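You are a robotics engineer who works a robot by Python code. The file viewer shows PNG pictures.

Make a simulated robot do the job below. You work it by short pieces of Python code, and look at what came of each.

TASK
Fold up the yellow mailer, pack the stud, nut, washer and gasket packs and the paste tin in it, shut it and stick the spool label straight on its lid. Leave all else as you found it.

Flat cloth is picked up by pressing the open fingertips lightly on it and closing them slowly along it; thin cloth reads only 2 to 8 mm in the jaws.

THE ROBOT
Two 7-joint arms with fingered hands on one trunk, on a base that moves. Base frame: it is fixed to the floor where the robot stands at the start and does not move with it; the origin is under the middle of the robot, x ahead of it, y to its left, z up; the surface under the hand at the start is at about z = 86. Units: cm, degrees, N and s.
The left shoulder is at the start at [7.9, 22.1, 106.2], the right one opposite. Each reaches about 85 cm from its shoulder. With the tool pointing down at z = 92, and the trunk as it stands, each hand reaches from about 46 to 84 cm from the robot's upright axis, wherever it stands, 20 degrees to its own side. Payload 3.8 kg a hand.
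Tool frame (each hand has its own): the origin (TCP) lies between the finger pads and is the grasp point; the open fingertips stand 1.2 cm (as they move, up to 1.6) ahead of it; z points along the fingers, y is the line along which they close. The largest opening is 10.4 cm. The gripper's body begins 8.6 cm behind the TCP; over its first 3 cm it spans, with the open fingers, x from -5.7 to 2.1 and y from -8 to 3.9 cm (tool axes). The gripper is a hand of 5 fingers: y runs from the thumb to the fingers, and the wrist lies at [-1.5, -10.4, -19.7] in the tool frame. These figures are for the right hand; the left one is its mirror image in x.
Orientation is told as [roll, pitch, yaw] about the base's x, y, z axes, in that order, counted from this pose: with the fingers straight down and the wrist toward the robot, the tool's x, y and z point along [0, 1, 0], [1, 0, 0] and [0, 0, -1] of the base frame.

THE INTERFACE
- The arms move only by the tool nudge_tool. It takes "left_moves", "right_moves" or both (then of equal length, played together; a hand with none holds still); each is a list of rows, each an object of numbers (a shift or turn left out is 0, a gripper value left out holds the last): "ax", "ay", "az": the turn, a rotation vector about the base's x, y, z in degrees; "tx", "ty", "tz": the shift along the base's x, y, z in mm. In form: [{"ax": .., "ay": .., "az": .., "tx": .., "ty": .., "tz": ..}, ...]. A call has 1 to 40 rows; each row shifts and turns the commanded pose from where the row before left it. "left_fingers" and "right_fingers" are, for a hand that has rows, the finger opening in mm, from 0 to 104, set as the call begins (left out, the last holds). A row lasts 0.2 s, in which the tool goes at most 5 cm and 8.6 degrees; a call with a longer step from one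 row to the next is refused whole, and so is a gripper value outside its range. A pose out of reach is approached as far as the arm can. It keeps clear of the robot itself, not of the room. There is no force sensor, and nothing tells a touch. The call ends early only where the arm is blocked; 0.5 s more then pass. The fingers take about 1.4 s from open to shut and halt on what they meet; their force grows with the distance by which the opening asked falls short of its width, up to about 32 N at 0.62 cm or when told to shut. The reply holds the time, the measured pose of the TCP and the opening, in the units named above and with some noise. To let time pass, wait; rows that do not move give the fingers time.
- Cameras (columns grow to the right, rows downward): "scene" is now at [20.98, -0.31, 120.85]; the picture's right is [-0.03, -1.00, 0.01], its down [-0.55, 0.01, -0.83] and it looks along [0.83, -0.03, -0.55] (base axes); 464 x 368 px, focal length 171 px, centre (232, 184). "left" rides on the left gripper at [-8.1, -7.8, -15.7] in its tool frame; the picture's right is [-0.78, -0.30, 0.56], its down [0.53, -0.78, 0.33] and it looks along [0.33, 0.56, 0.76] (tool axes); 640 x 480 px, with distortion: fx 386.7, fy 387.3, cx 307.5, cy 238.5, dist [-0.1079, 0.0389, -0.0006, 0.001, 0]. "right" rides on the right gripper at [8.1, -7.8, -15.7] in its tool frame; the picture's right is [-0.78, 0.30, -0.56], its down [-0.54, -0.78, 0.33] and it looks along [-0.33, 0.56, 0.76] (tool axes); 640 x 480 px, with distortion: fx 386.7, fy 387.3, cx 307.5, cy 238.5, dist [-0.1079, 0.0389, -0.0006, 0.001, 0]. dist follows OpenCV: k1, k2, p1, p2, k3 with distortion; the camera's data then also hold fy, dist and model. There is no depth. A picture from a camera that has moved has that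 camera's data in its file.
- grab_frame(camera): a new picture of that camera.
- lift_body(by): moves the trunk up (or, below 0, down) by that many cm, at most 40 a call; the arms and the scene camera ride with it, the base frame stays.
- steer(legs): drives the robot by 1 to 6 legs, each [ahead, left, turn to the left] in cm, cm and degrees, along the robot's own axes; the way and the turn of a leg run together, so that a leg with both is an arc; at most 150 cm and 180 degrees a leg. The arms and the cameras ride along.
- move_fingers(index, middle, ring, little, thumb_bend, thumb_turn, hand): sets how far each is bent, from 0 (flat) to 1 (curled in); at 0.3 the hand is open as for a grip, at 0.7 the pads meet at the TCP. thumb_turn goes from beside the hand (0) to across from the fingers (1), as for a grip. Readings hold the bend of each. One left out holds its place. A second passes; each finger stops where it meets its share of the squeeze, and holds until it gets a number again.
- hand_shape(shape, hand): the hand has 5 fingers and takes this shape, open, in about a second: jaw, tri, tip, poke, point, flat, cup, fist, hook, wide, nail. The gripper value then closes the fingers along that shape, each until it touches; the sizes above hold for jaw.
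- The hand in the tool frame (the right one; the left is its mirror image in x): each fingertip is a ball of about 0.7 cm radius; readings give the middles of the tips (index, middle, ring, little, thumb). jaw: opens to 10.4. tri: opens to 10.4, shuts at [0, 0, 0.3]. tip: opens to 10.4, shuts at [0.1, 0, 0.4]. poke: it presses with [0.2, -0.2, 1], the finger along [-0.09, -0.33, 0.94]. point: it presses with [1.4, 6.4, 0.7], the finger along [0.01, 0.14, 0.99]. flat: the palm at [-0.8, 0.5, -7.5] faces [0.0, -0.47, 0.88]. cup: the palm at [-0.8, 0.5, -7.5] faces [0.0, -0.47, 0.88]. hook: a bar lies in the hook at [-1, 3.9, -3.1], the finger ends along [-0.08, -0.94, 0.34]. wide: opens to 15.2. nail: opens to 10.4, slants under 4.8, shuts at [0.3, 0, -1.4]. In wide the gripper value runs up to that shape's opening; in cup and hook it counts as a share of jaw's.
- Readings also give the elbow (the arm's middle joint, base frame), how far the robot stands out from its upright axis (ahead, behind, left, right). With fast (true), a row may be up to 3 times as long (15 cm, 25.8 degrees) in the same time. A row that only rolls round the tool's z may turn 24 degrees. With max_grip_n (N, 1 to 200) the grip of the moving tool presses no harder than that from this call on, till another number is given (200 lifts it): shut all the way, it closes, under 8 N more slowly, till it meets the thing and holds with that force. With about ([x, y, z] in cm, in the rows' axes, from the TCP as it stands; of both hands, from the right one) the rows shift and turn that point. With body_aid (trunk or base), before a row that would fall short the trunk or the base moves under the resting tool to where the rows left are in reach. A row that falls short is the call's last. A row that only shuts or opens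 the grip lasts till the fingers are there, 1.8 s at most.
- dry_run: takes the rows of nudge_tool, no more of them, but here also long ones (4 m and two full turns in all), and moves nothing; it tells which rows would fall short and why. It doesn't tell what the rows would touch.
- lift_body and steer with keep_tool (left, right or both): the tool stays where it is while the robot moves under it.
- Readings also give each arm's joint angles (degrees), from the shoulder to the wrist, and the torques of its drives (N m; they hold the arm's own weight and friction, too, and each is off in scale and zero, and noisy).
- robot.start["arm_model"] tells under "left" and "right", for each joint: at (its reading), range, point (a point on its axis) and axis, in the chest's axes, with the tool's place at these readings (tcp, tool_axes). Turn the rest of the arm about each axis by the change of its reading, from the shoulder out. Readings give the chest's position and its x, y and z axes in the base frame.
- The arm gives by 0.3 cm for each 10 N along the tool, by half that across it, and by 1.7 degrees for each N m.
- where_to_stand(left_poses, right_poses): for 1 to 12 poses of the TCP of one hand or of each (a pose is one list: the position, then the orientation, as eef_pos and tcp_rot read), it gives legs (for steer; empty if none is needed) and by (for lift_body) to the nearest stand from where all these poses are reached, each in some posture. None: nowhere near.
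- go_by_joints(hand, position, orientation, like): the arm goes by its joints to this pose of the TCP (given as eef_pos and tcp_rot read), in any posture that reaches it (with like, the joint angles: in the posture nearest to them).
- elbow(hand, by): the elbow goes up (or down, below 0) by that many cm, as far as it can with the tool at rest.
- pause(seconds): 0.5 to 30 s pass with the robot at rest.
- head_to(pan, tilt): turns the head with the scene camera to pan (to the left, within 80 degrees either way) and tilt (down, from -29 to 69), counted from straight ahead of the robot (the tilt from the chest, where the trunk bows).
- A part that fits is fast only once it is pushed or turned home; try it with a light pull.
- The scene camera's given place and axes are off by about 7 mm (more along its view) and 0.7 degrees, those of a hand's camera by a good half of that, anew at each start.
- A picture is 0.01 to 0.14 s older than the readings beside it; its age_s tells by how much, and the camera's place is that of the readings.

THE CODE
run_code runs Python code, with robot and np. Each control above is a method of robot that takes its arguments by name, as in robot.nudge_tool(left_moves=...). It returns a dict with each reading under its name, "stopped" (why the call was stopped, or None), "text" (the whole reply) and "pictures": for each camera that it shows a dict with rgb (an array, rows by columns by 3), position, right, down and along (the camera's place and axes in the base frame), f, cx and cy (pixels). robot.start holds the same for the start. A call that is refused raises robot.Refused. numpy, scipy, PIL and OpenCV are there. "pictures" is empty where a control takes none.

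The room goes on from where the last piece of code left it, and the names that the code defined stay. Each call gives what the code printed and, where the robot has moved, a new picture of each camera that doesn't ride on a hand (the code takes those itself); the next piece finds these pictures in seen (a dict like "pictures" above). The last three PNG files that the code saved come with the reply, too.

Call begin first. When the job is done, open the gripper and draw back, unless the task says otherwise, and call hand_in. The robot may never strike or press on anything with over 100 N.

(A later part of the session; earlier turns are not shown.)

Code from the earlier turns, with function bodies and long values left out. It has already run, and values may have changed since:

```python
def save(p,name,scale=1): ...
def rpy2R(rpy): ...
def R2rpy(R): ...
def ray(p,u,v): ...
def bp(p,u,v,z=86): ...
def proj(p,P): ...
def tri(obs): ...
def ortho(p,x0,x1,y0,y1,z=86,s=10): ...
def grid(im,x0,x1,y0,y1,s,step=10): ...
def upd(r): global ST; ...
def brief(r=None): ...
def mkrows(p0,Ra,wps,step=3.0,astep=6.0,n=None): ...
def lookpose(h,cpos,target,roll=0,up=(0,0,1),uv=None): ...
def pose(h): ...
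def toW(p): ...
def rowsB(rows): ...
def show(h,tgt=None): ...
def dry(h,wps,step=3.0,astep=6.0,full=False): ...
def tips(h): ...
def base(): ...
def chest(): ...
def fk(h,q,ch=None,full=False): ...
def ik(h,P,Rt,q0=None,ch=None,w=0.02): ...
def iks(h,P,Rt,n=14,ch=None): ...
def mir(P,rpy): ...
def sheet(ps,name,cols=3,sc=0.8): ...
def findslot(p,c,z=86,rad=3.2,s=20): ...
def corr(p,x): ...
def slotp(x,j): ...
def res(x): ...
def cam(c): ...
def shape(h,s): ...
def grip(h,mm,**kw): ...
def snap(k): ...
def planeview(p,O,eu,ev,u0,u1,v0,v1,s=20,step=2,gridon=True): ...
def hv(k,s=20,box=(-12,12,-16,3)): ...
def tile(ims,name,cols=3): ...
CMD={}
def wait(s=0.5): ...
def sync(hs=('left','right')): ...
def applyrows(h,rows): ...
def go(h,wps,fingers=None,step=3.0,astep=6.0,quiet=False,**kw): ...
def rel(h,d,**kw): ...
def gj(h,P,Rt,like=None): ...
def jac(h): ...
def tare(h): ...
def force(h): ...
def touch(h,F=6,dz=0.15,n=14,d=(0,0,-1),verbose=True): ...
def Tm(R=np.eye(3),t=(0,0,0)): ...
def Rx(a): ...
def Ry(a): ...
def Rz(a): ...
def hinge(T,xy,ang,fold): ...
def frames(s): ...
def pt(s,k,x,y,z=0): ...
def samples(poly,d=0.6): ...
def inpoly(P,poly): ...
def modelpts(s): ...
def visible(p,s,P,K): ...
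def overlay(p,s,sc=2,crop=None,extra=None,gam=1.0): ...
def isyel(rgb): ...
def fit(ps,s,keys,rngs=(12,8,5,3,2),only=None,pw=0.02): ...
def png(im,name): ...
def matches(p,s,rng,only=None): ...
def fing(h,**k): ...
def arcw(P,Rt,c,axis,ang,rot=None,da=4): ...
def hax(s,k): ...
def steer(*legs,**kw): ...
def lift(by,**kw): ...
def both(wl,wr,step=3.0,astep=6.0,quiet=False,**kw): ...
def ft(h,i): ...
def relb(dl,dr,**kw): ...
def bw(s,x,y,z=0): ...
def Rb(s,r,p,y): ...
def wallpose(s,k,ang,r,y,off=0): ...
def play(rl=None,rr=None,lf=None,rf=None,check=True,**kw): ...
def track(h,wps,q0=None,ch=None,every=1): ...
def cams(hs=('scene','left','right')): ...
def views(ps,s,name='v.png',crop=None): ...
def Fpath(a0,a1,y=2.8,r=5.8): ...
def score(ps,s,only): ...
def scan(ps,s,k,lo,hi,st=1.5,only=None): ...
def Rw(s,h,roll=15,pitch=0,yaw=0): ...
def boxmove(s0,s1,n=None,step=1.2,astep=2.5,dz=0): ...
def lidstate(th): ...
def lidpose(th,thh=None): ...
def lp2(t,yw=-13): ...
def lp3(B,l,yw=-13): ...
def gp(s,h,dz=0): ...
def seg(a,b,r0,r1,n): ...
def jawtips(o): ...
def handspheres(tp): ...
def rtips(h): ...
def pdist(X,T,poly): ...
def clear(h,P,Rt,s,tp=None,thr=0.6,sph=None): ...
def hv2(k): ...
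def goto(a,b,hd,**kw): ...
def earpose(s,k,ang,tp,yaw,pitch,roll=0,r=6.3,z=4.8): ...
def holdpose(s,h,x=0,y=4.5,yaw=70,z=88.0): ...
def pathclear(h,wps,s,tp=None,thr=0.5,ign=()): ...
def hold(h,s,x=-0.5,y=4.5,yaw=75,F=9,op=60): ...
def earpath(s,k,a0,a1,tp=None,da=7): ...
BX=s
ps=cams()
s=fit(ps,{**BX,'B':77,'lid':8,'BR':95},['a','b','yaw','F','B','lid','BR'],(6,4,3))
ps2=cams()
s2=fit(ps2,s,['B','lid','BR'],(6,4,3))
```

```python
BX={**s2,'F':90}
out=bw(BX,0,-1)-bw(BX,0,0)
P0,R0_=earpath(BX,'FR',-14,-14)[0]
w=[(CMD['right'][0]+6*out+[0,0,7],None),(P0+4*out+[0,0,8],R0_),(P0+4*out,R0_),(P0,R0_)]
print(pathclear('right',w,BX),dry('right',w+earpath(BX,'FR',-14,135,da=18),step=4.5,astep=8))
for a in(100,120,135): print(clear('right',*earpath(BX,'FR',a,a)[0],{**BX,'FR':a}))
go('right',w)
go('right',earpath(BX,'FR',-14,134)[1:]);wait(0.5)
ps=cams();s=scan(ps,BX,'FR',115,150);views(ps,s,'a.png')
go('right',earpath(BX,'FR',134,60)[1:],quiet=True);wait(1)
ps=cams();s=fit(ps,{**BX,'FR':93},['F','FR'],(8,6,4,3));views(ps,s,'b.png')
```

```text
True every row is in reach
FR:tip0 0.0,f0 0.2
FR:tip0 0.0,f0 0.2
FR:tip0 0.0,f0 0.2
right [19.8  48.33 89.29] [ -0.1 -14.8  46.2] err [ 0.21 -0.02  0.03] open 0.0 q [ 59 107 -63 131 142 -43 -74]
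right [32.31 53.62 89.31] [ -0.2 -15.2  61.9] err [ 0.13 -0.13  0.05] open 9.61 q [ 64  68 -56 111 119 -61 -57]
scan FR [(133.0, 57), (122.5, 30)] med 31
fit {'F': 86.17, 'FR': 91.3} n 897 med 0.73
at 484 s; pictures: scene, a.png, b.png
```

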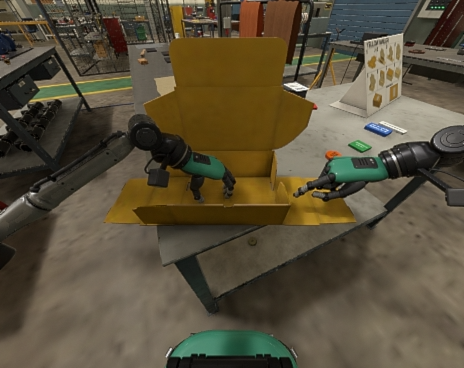

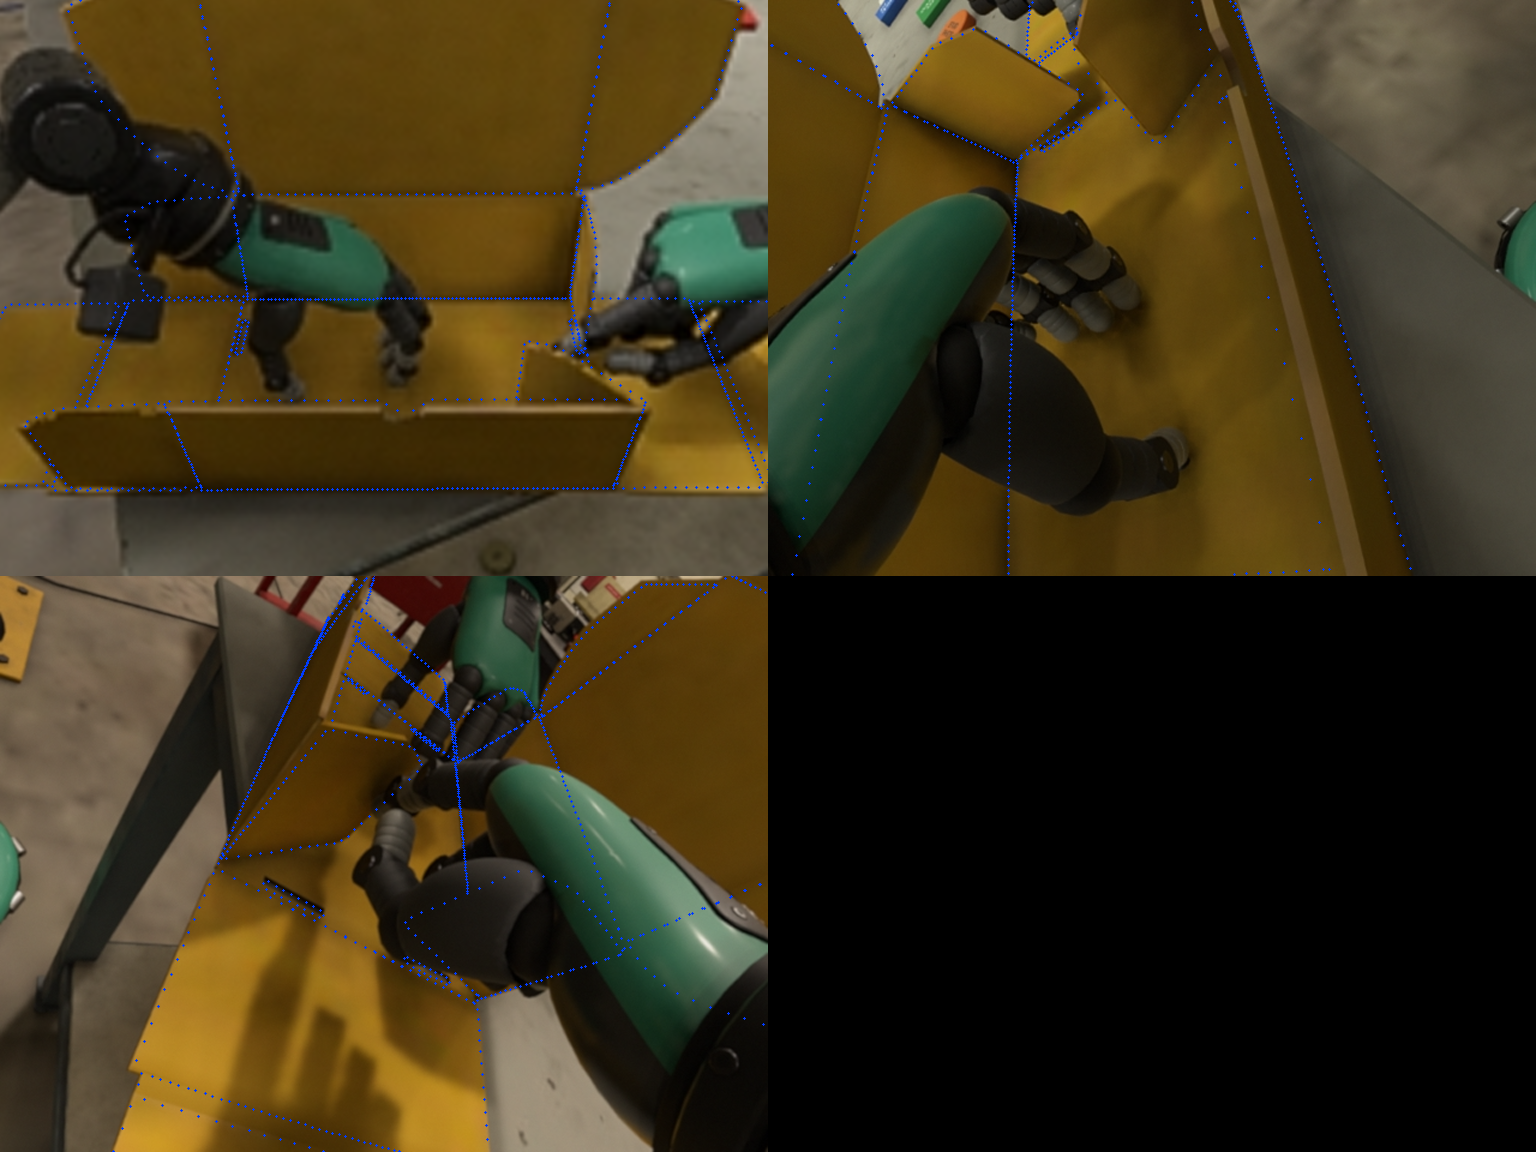

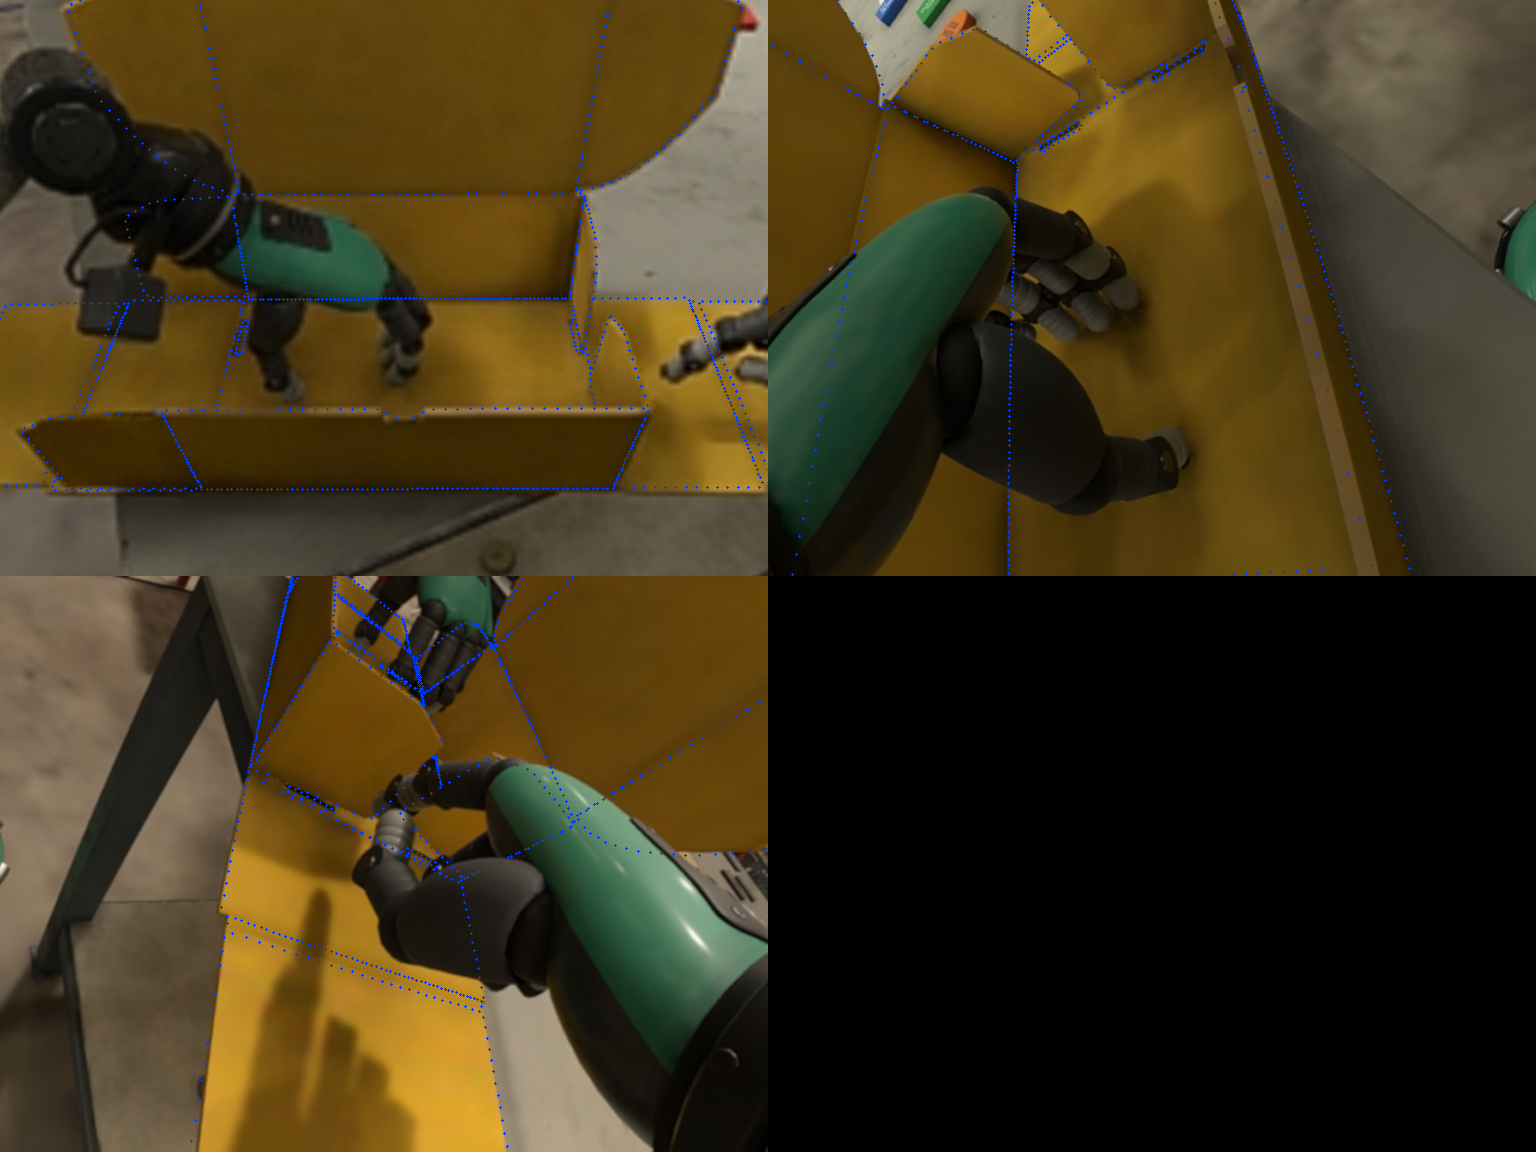

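```python
BX=s
rel('right',4*out+[0,0,12],quiet=True);shape('right','jaw')
rel('left',(0,0,13),quiet=True);rel('left',-26*out,quiet=True)
shape('left','point')
ps=cams();BX=fit(ps,BX,['a','b','yaw','F','B','lid'],(6,4,3))
hold('right',BX,y=3.5)
P0,R0_=earpath(BX,'BL',-14,-14)[0]
w=[(P0-8*out+[0,0,8],R0_),(P0-5*out+[0,0,1],R0_),(P0,R0_)]
print(pathclear('left',w,BX),dry('left',w+earpath(BX,'BL',-14,135,da=18),step=4.5,astep=8))
for a in(0,30,60,90,135): print(clear('left',*earpath(BX,'BL',a,a)[0],{**BX,'BL':a}))
```

```text
fit {'a': 40.09, 'b': 66.38, 'yaw': -23.82, 'F': 86.25, 'B': 79.94, 'lid': 5.99} n 1480 med 0.5
hold right [38.22 63.38 87.  ] [87.08 87.05 87.44 88.66 87.1 ] [-1.4 -0.9 12.3]
True every row is in reach
BL:f0 -0.2,tip0 0.0
BL:tip0 0.0,f0 0.1
BL:tip0 0.0,f0 0.2
BL:tip0 0.0,f0 0.3
BL:tip0 0.0,f0 0.4
at 498 s; pictures: scene
```

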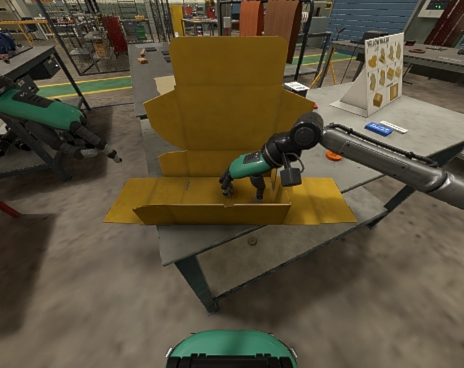

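```python
go('left',w)
go('left',earpath({**BX,'B':83},'BL',-14,134)[1:]);wait(0.5)
ps=cams();s=scan(ps,BX,'BL',115,150)
go('left',earpath({**BX,'B':83},'BL',134,60)[1:],quiet=True);wait(1)
ps=cams();BX=fit(ps,{**BX,'BL':92},['B','lid','BL'],(8,6,4,3));views(ps,BX,'a.png')
P0,R0_=earpath(BX,'FL',-14,-14)[0]
w=[(CMD['left'][0]-6*out+[0,0,7],None),(P0-4*out+[0,0,8],R0_),(P0-4*out,R0_),(P0,R0_)]
assert pathclear('left',w,BX)
go('left',w)
go('left',earpath(BX,'FL',-14,134)[1:]);wait(0.5)
ps=cams();s=scan(ps,BX,'FL',115,150)
go('left',earpath(BX,'FL',134,60)[1:],quiet=True);wait(1)
ps=cams();BX=fit(ps,{**BX,'FL':92},['F','FL'],(8,6,4,3));views(ps,BX,'b.png')
```

```text
left [61.3  83.49 87.75] [   0.   -24.9 -112. ] err [-0.19  0.02 -0.04] open 0.03 q [ 67  38 -32  52 110 -94 -83]
left [46.65 78.58 88.74] [ -0.4 -25.  -74.7] err [-0.04  0.04 -0.15] open 9.63 q [ 28  69 -26 127  82 -35 -13]
scan BL [(134.5, 66), (142.0, 49), (148.0, 43)] med 43
fit {'B': 77.59, 'lid': 8.89, 'BL': 90.65} n 874 med 0.54
left [39.24 93.72 89.07] [ -0.3 -15.  -93.7] err [ 0.08 -0.03 -0.08] open 9.61 q [-17  54  34 132 105 -76 -49]
left [43.64 80.7  89.72] [  -0.3  -15.  -109.1] err [-0.02 -0.14  0.07] open 9.61 q [ 40  54 -23 113 104 -76 -49]
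scan FL [(136.0, 63), (116.5, 27)] med 30
fit {'F': 86.07, 'FL': 94.07} n 965 med 0.65
at 523 s; pictures: scene, a.png, b.png
```

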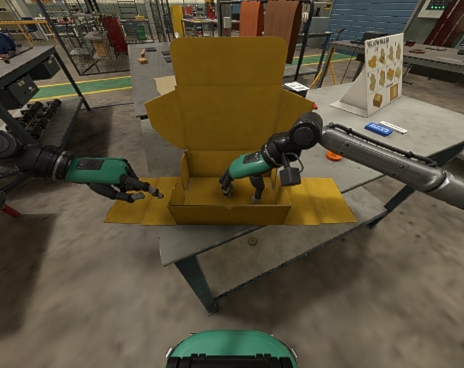

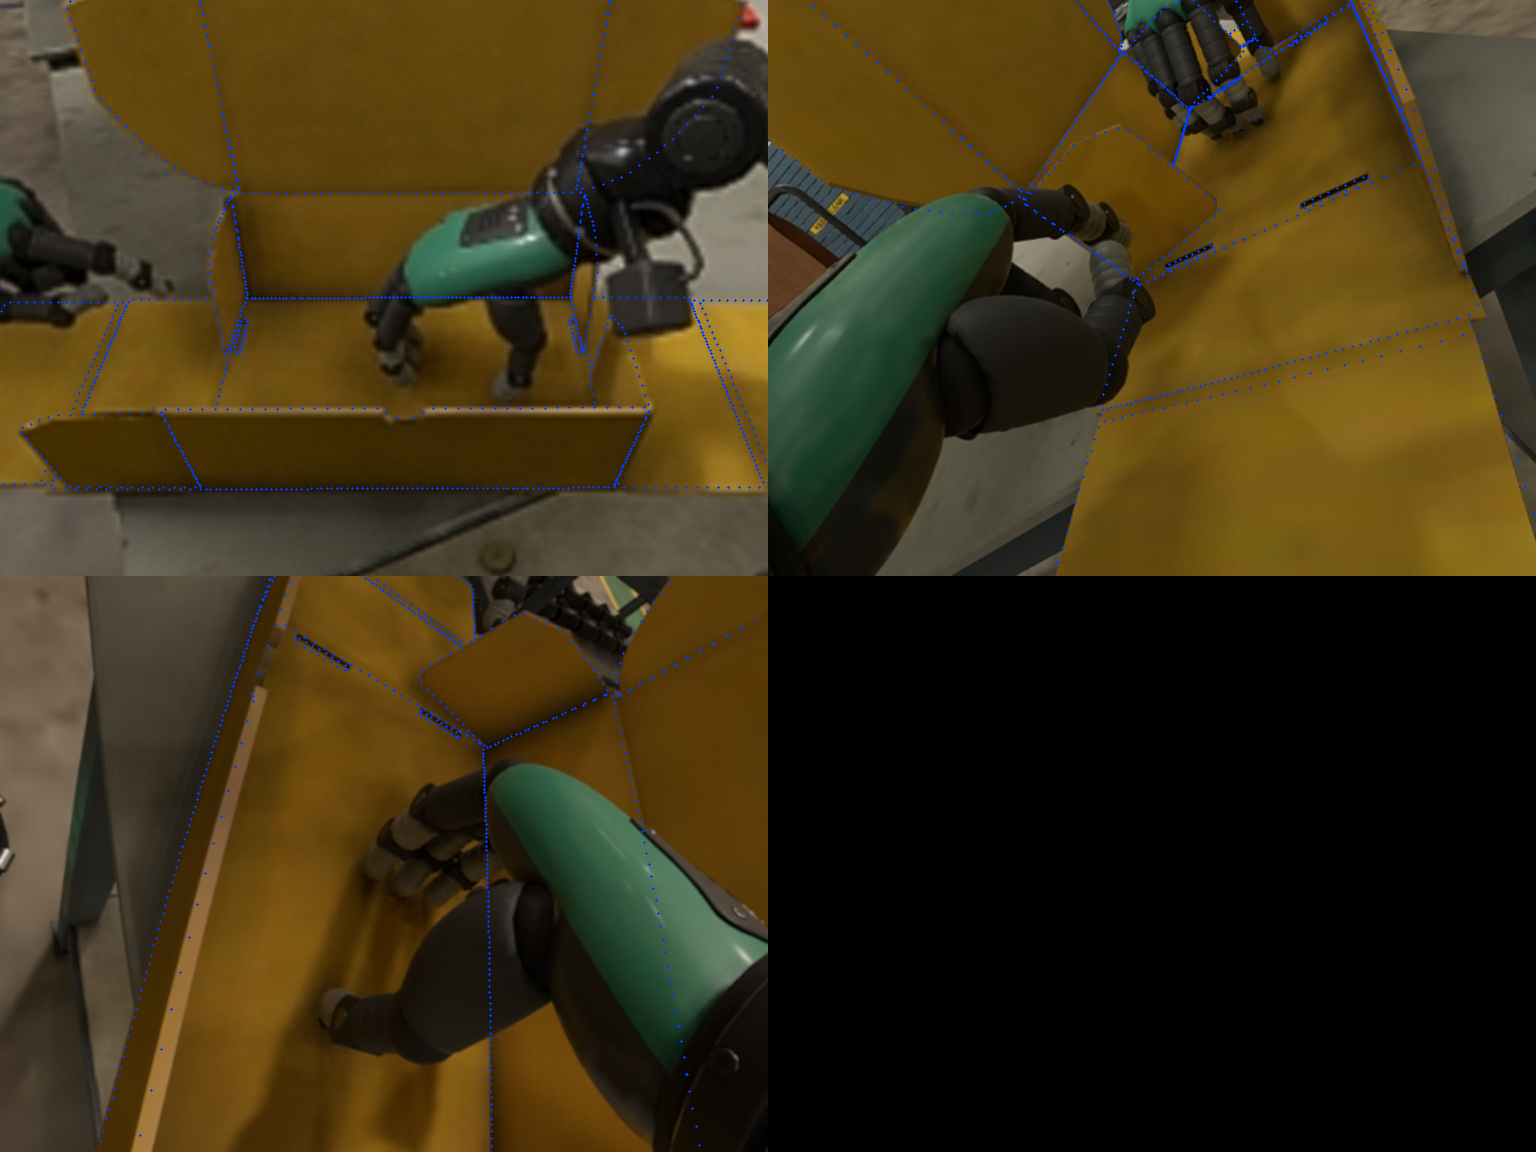

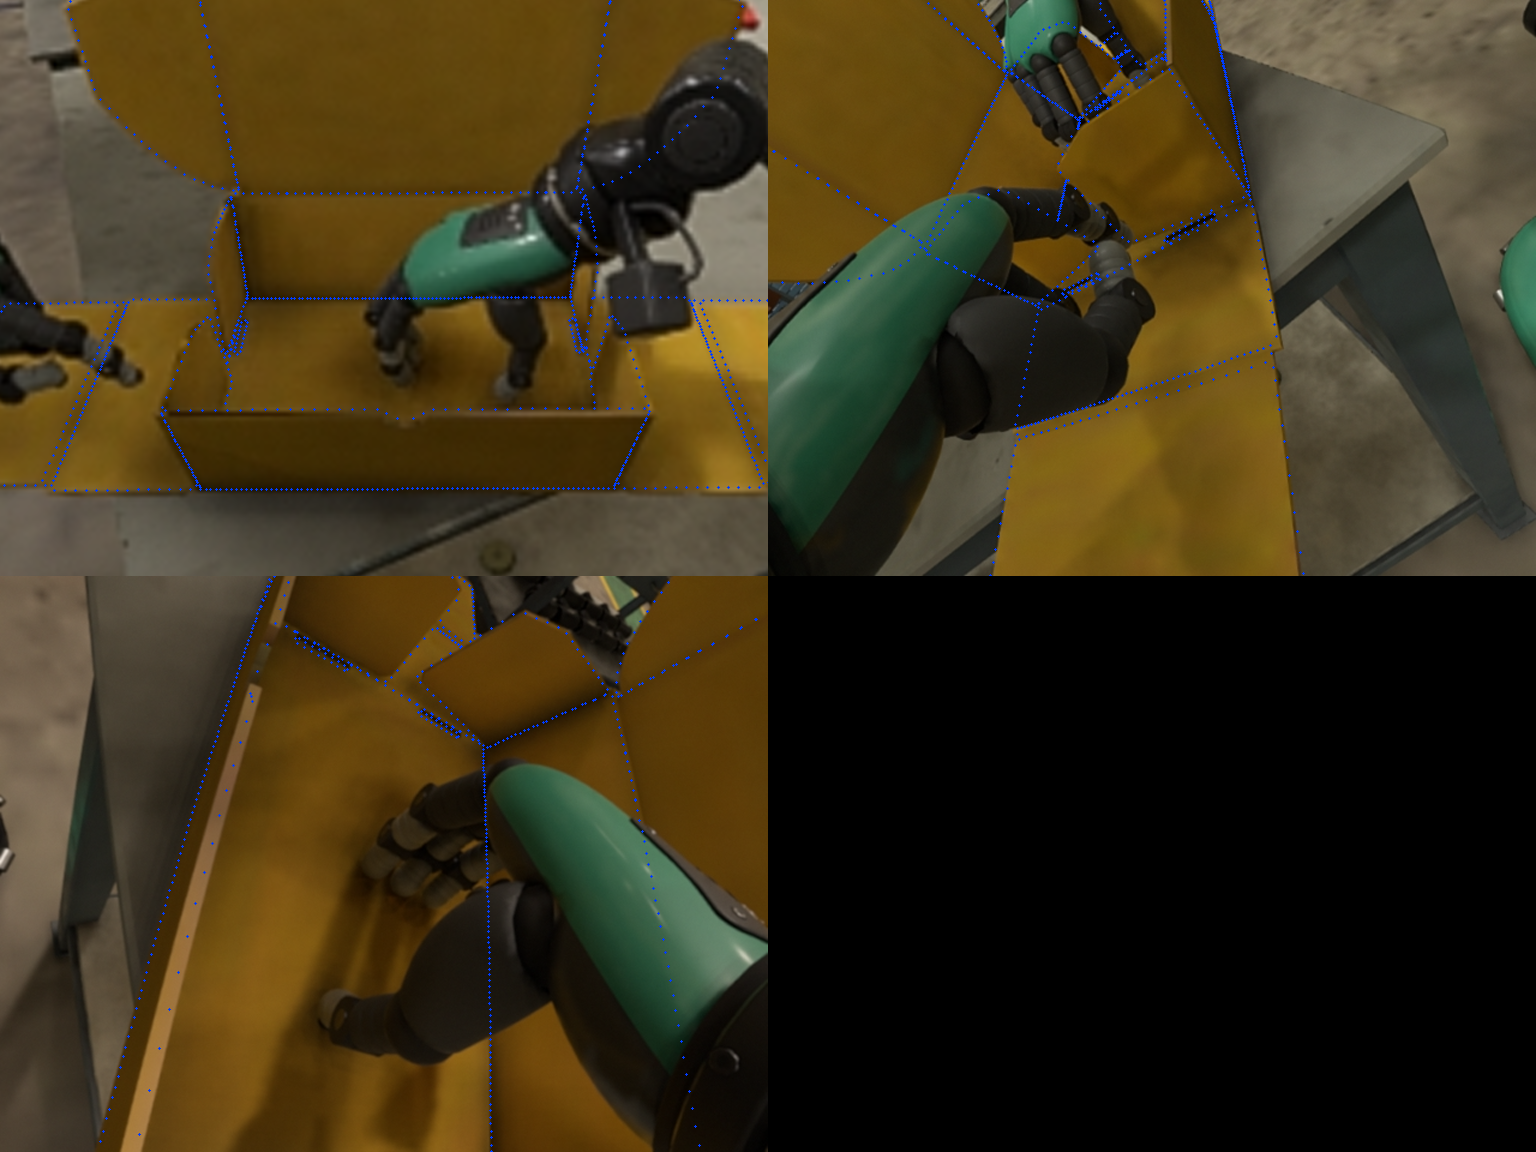

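```python
def sidestate(s,k,O,ph): return {**s,k:O,k+'i':ph}
def sidept(s,k,O,ph,r,x,off=0):
    sg=1 if k=='L' else -1
    return pt(sidestate(s,k,O,ph),k+'i',r,-x*sg,off)
def Rside(s,k,pitch): return Rb(s,0,pitch,-90 if k=='L' else 90)
def liftpose(s,k,O,x=-1.5):
    ph=22*min(1,max(O,0)/35);return sidept(s,k,O,ph,6.0,x),Rside(s,k,-62+(O+ph)*0.62)
P0,R0_=liftpose(BX,'L',0);print(P0,sidept(BX,'L',0,0,8.6,-1.5))
shape('left','jaw')
w=[(P0-9*out+[0,0,12],Rside(BX,'L',-35)),(P0-8*out+[0,0,0.5],R0_),(P0,R0_)]
print(pathclear('left',w,BX,jawtips(50)),dry('left',w+[liftpose(BX,'L',O) for O in range(10,95,10)],step=4.5,astep=8))
for O in range(0,95,15): print(O,clear('left',*liftpose(BX,'L',O),sidestate(BX,'L',O,22*min(1,O/35)),jawtips(16)))
track('left',w+[liftpose(BX,'L',O) for O in range(15,95,15)])
```

```text
[50.12774718 92.83411063 86.12      ] [51.17765338 95.21270201 86.12      ]
True every row is in reach
0 Li:tip0 0.3,tip1 0.3,tip2 0.6
15 Li:tip0 0.5,tip1 0.5
30 Li:tip1 0.6,tip0 0.6
45 
60 
75 Li:tip3 0.6,f3 0.6
90 Li:f3 0.3,tip3 0.4
[ 53.8 101.1  98.1] [  -0.  -35. -114.] [  45   66  -14   73  138 -104  -80] e 0.00 elb [ 31. 123. 102.]
[ 53.4 100.2  86.6] [  -0.  -62. -114.] [  41   50  -19   46  149 -114  -99] e 0.01 elb [ 32. 118.  95.]
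[50.1 92.8 86.1] [  -0.  -62. -114.] [  28   40   -1   67  137 -104  -90] e 0.00 elb [ 28. 116.  90.]
[49.8 92.  91.1] [   0.  -47. -114.] [ 27  49  -1  83 132 -96 -80] e 0.00 elb [ 28. 120.  93.]
[48.8 89.7 95.5] [   0.  -32. -114.] [ 35  58  -8  95 128 -89 -68] e 0.00 elb [ 30. 122.  97.]
[47.5 86.8 98.4] [   0.  -20. -114.] [ 51  63 -23 102 124 -85 -58] e 0.00 elb [ 33. 122. 101.]
[ 46.1  83.7 100.3] [   0.  -11. -114.] [ 72  63 -43 105 121 -82 -49] e 0.00 elb [ 35. 120. 105.]
[ 44.5  80.1 101.3] [   0.   -2. -114.] [ 91  59 -61 106 116 -81 -40] e 0.00 elb [ 37. 118. 109.]
[ 42.9  76.5 101.2] [   0.    7. -114.] [103  50 -73 105 112 -82 -32] e 0.00 elb [ 39. 113. 112.]
at 524 s; pictures: scene
```

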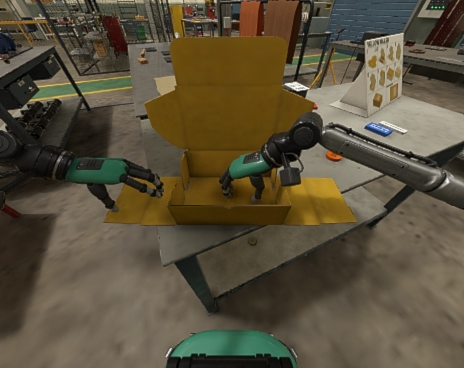

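```python
def liftpose(s,k,O,x=-1.5):
    ph=22*min(1,max(O,0)/35);return sidept(s,k,O,ph,5.8,x),Rside(s,k,-56+(O+ph)*0.6)
P0,R0_=liftpose(BX,'L',0)
w=[(P0-9*out+[0,0,10],Rside(BX,'L',-35)),(P0-7.5*out+[0,0,0.5],R0_)]
go('left',w,fingers=50);go('left',(P0,R0_),step=1.5);print(tips('left').round(1))
grip('left',14)
go('left',[liftpose(BX,'L',O) for O in np.arange(4,61,4)])
ps=cams();s=fit(ps,sidestate(BX,'L',57,20),['L','Li']);views(ps,s,'a.png')
go('left',[liftpose(BX,'L',O) for O in np.arange(64,93,4)])
ps=cams();s=fit(ps,sidestate(BX,'L',88,20),['L','Li']);views(ps,s,'b.png')
```

```text
left [53.07 99.56 86.55] [  -0.4  -56.3 -113.6] err [ 0.    0.05 -0.07] open 4.93 q [  37   48   -8   53  138 -112  -94]
left [49.87 92.64 85.99] [  -0.6  -55.9 -113.7] err [-0.18 -0.01 -0.13] open 4.93 q [ 27  46  -7  71 139 -99 -91]
[[48.5 90.9 88.4]
 [50.  90.1 88.4]
 [51.7 89.8 88.7]
 [53.4 90.  89.6]
 [50.5 94.1 83.2]]
left [ 45.84  83.71 100.05] [  -0.2   -6.5 -113.8] err [-0.22  0.09 -0.1 ] open 1.48 q [ 63  53 -27 106 108 -94 -42]
fit {'L': 58.12, 'Li': 19.14} n 821 med 0.5
left [ 42.72  75.95 100.93] [-1.000e-01  1.230e+01 -1.137e+02] err [-0.01 -0.12  0.03] open 1.35 q [  82   37  -47  104   94 -102  -26]
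fit {'L': 86.0, 'Li': 27.69} n 830 med 0.55
at 538 s; pictures: scene, a.png, b.png
```

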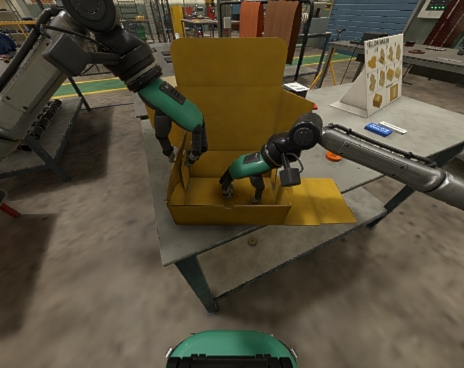

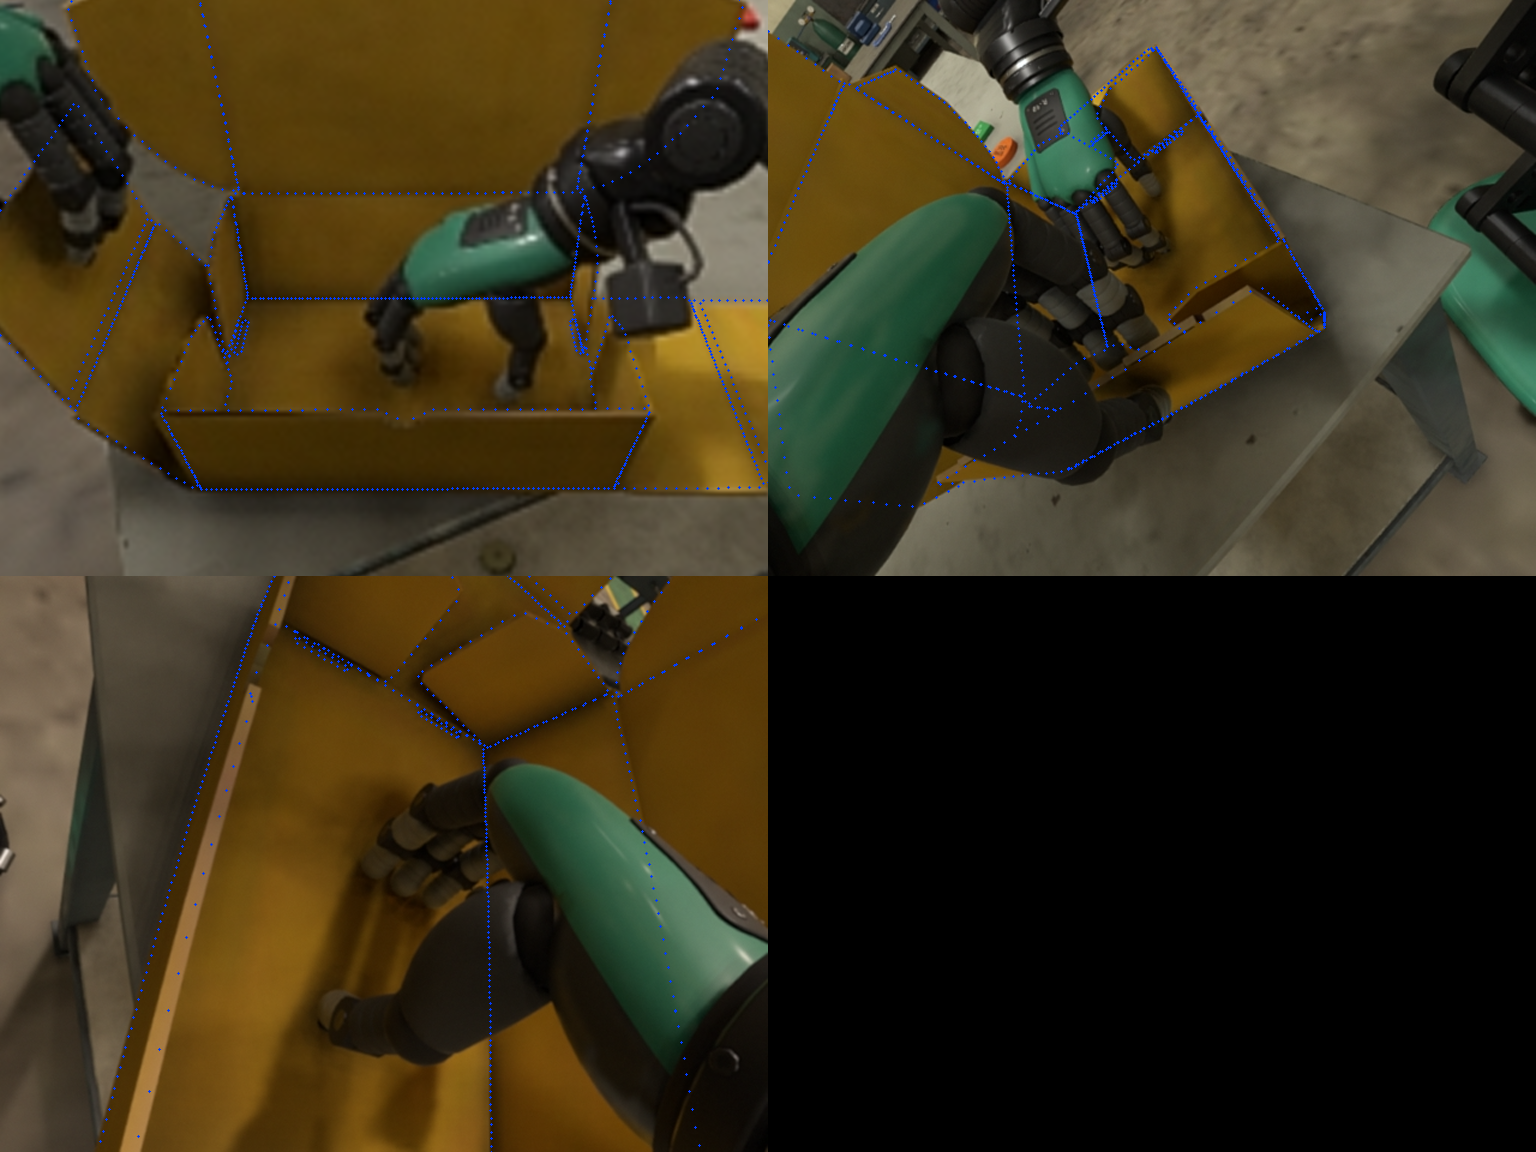

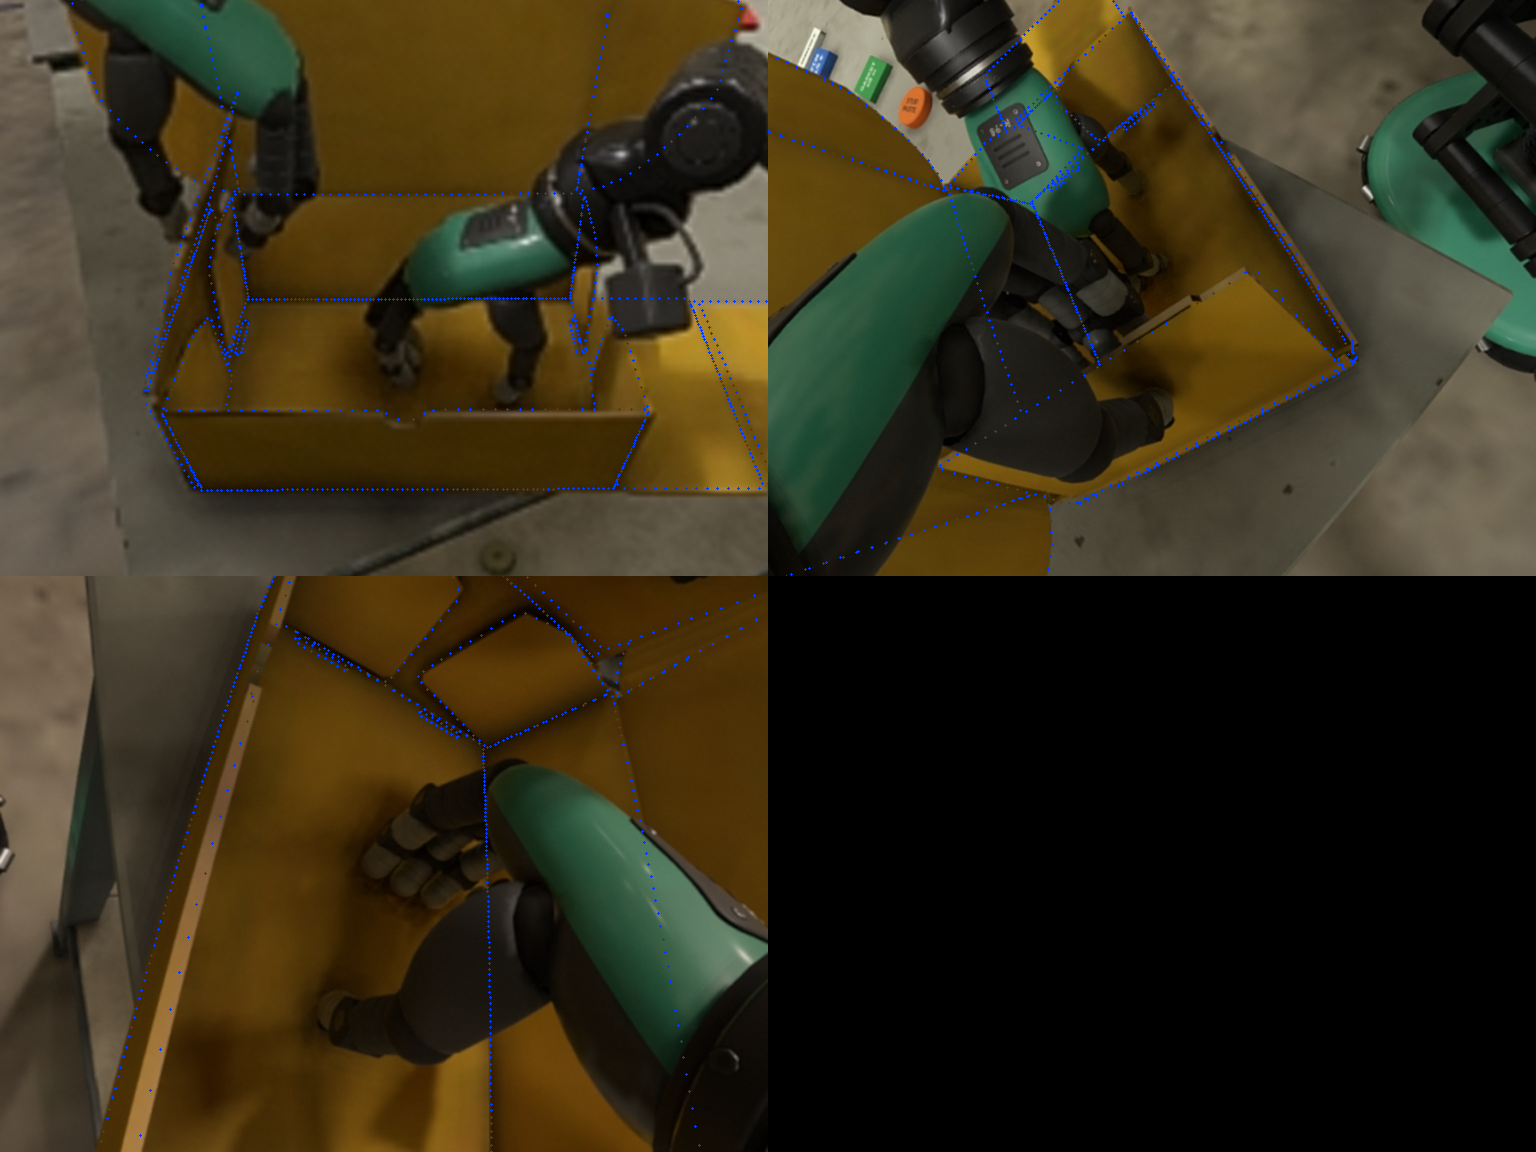

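```python
go('left',[(sidept(BX,'L',90-35*f,22*(1-f),5.8,-1.5),Rside(BX,'L',12-45*f)) for f in np.linspace(0.1,1,10)],fingers=70)
rel('left',-7*CMD['left'][1][:,2])
ps=cams();s=scan(ps,sidestate(BX,'L',55,0),'L',35,75);s=fit(ps,s,['a','b','yaw','L','Li']);views(ps,s,'a.png')
```

```text
left [47.2  86.58 98.44] [-1.000e-01 -3.300e+01 -1.138e+02] err [-0.21 -0.1  -0.21] open 6.87 q [ 40  59 -13 100 130 -84 -63]
left [ 48.62  90.01 104.49] [  -0.2  -33.2 -113.9] err [-0.33 -0.16 -0.03] open 6.87 q [ 48  61 -12  94 134 -91 -59]
scan L [(44.0, 201), (54.5, 190), (74.0, 118)] med 110
fit {'a': 40.17, 'b': 66.64, 'yaw': -24.19, 'L': 44.85, 'Li': 0.2} n 955 med 0.4
at 541 s; pictures: scene, a.png
```

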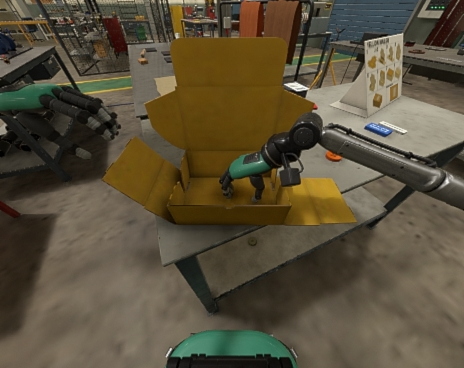

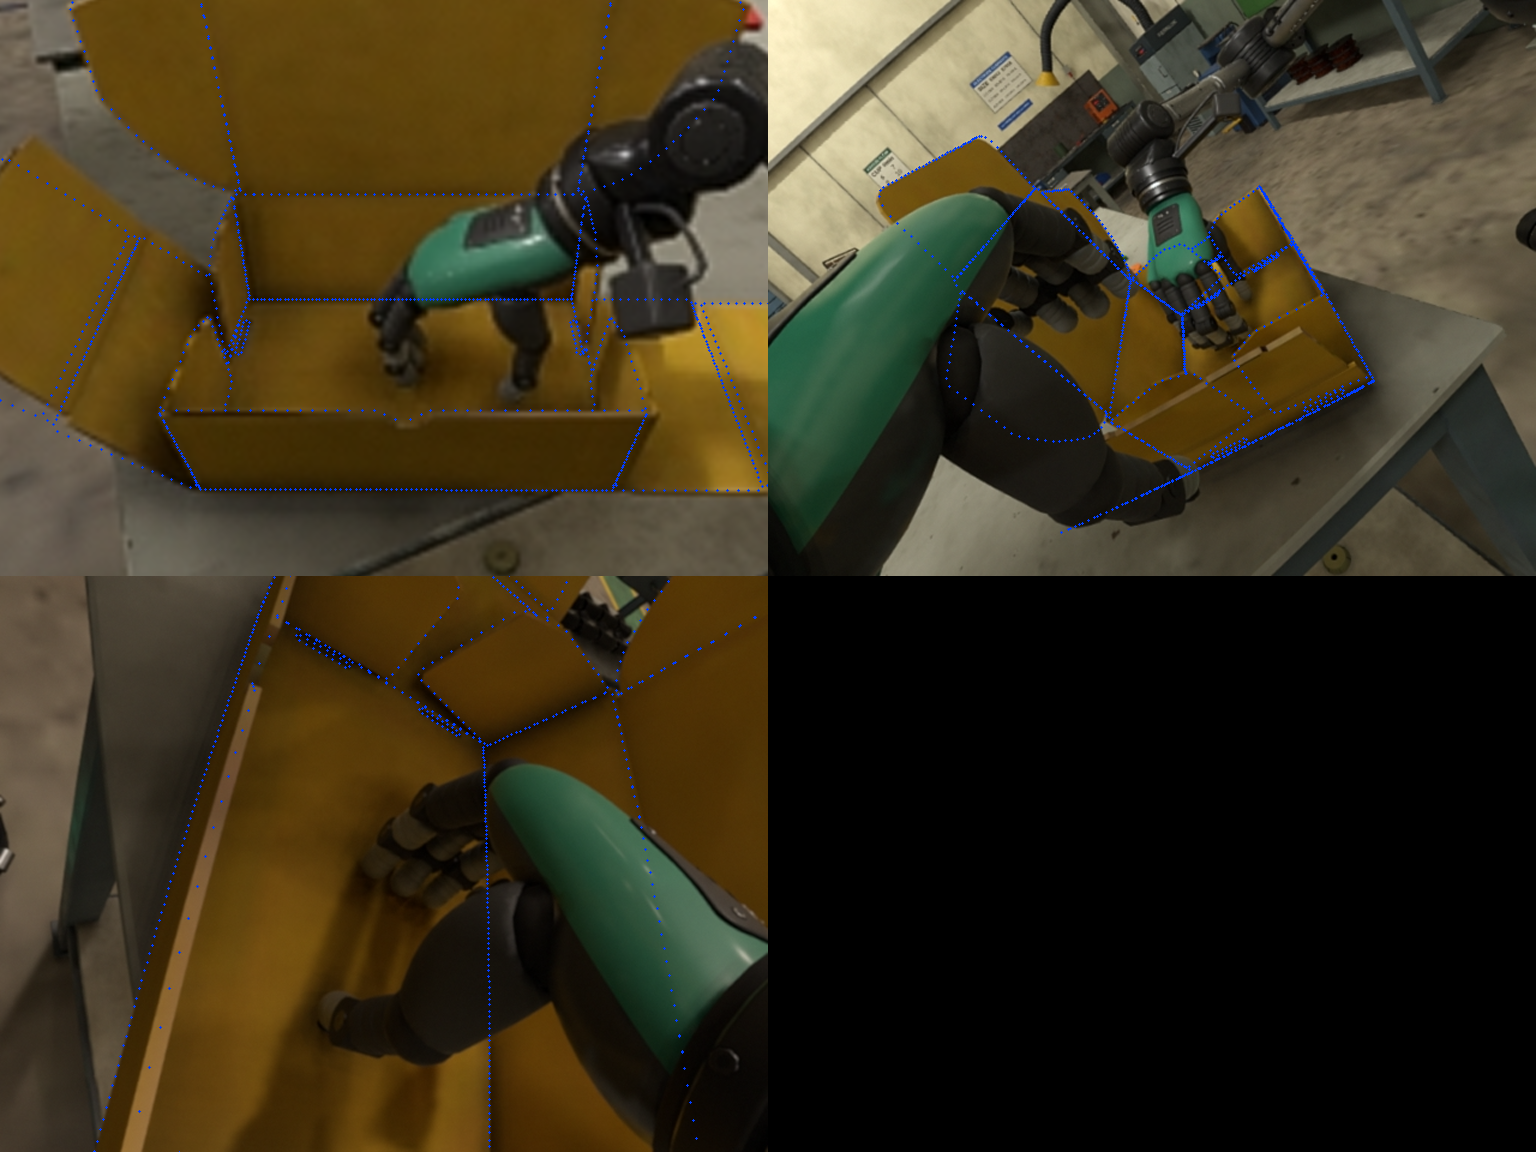

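```python
s=fit(ps,sidestate(BX,'L',54.5,0),['a','b','yaw','L','Li'],(5,4,3));BX=s
def handdist(Pl,Rl,tl,Pr,Rr,tr):
    Cl,rl,nl=handspheres(tl);Cr,rr,nr=handspheres(tr)
    Xl=Pl+(Cl*[-1,1,1])@Rl.T;Xr=Pr+Cr@Rr.T;D=np.linalg.norm(Xl[:,None]-Xr[None],axis=2)-rl[:,None]-rr[None]
    i,j=np.unravel_index(D.argmin(),D.shape);return '%s-%s %.1f'%(nl[i],nr[j],D[i,j])
def rollpose(s,k,O,ph,r=6.0,x=-1.5,op=None,squeeze=0):
    tot=O+ph;pitch=np.interp(tot,[50,112,180,195],[-52,-30,-5,0])
    X=sidept(s,k,O,ph,r,x,-0.85);Rt=Rside(s,k,pitch)
    if op is None:
        op=62
        if ph>95:
            T=frames(s)['floor'];yl=abs(((X-T[:3,3])@T[:3,:3])[1]);op=min(62,max(0,(12.75+0.85-yl-1.48)*10-squeeze))
    f=jawtips(op)[1]
    return X-Rt@np.array([0,f[1],f[2]]),Rt,op
seq=[(45,0),(54,0),(70,14),(89,25),(90,50),(90,70),(90,90),(90,105),(90,120),(90,135),(90,150),(90,165),(90,180)]
for O,ph in seq:
    P,Rt,op=rollpose(BX,'L',O,ph)
    print(O,ph,round(op),clear('left',P,Rt,sidestate({**BX,'B':86 if ph>80 else BX['B']},'L',max(O,54),ph),jawtips(op),0.4),'##',handdist(P,Rt,jawtips(op),*pose('right'),rtips('right')))
print(dry('left',[rollpose(BX,'L',*x)[:2] for x in seq],step=4.5,astep=8))
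```

```text
fit {'a': 40.16, 'b': 66.61, 'yaw': -24.21, 'L': 53.88, 'Li': 1.27} n 1002 med 0.5
45 0 62  ## tip1-f1 22.0
54 0 62 Li:f1 -0.8,f2 -0.5,f0 -0.4,tip2 -0.0 ## tip1-f1 20.8
70 14 62 Li:f1 -0.3,tip1 0.0,tip0 0.0,f0 0.1 ## tip1-f0 16.8
89 25 62 Li:tip1 0.0,tip0 0.0,f1 0.2,tip2 0.2 ## tip1-f0 11.1
90 50 62 Li:tip0 0.0,tip1 0.0,tip2 0.3 ## tip1-f0 8.1
90 70 62 Li:tip1 0.0,tip0 0.0,tip2 0.3 ## f1-f0 6.0
90 90 62 Li:tip0 0.0,tip1 0.0,tip2 0.4 ## f1-f0 4.1
90 105 59 L:tip4 0.0 | Lr:tip4 0.1 | Li:tip1 0.0,tip0 0.0,tip2 0.4 ## f1-f0 3.4
90 120 56 L:tip4 0.1 | Li:tip0 0.0,tip1 0.0,tip2 0.4 ## f1-f0 3.3
90 135 49 L:tip4 0.1 | Li:tip0 0.0,tip1 0.0,tip2 0.3 ## f1-f0 3.4
90 150 38 L:tip4 0.1 | Li:tip1 0.0,tip0 0.0,tip2 0.3 ## f1-f0 3.8
90 165 24 L:tip4 0.0 | Li:tip0 0.0,tip1 0.0,tip2 0.2 ## f1-f0 4.6
90 180 9 FL:tip1 -0.2,tip0 -0.1 | BL:tip2 0.4,tip3 0.4 | L:tip4 0.0 | Li:tip0 0.0,tip1 0.0,tip3 0.1,tip2 0.1 ## f1-f0 5.7
every row is in reach
at 541 s; pictures: scene
```

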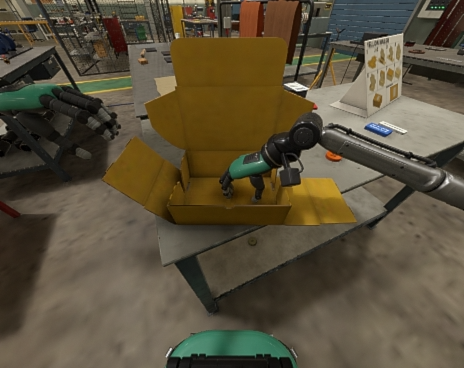

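```python
def interp(seq,d=6):
    o=[]
    for (a,b),(c,e) in zip(seq[:-1],seq[1:]):
        n=int(np.ceil((abs(c-a)+abs(e-b)*0.6)/d*1.5))
        o+=[(a+(c-a)*i/n,b+(e-b)*i/n) for i in range(1,n+1)]
    return o
P0,R0_,_=rollpose(BX,'L',42,0)
w=[(CMD['left'][0]-8*out,None),(P0-2*out+[0,0,1],R0_),(P0,R0_)]
assert pathclear('left',w,BX,jawtips(62))
go('left',w,fingers=62)
go('left',[rollpose(BX,'L',*x)[:2] for x in interp([(42,0),(54,0),(70,14),(89,25),(90,60)])])
ps=cams();s=fit(ps,sidestate(BX,'L',89,60),['L','Li','B']);views(ps,s,'a.png')
go('left',[rollpose(BX,'L',*x)[:2] for x in interp([(90,60),(90,95)])])
ps=cams();s=fit(ps,sidestate({**BX,'B':83},'L',89,95),['L','Li','B','F']);views(ps,s,'b.png')
```

```text
left [49.96 92.27 93.25] [  -0.2  -52.1 -114.2] err [-0.1   0.    0.18] open 6.15 q [ 29  52  -5  81 142 -94 -82]
left [43.29 77.7  98.32] [  -0.3  -16.1 -114. ] err [-0.18  0.08 -0.23] open 6.15 q [ 60  50 -32 108 110 -81 -42]
fit {'L': 92.12, 'Li': 56.63, 'B': 77.59} n 742 med 0.25
left [42.69 76.2  95.96] [   0.    -3.7 -114.1] err [-0.21 -0.15  0.12] open 6.05 q [ 67  46 -40 109  99 -86 -36]
fit {'L': 90.83, 'Li': 93.23, 'B': 84.68, 'F': 84.35} n 755 med 0.49
at 550 s; pictures: scene, a.png, b.png
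```

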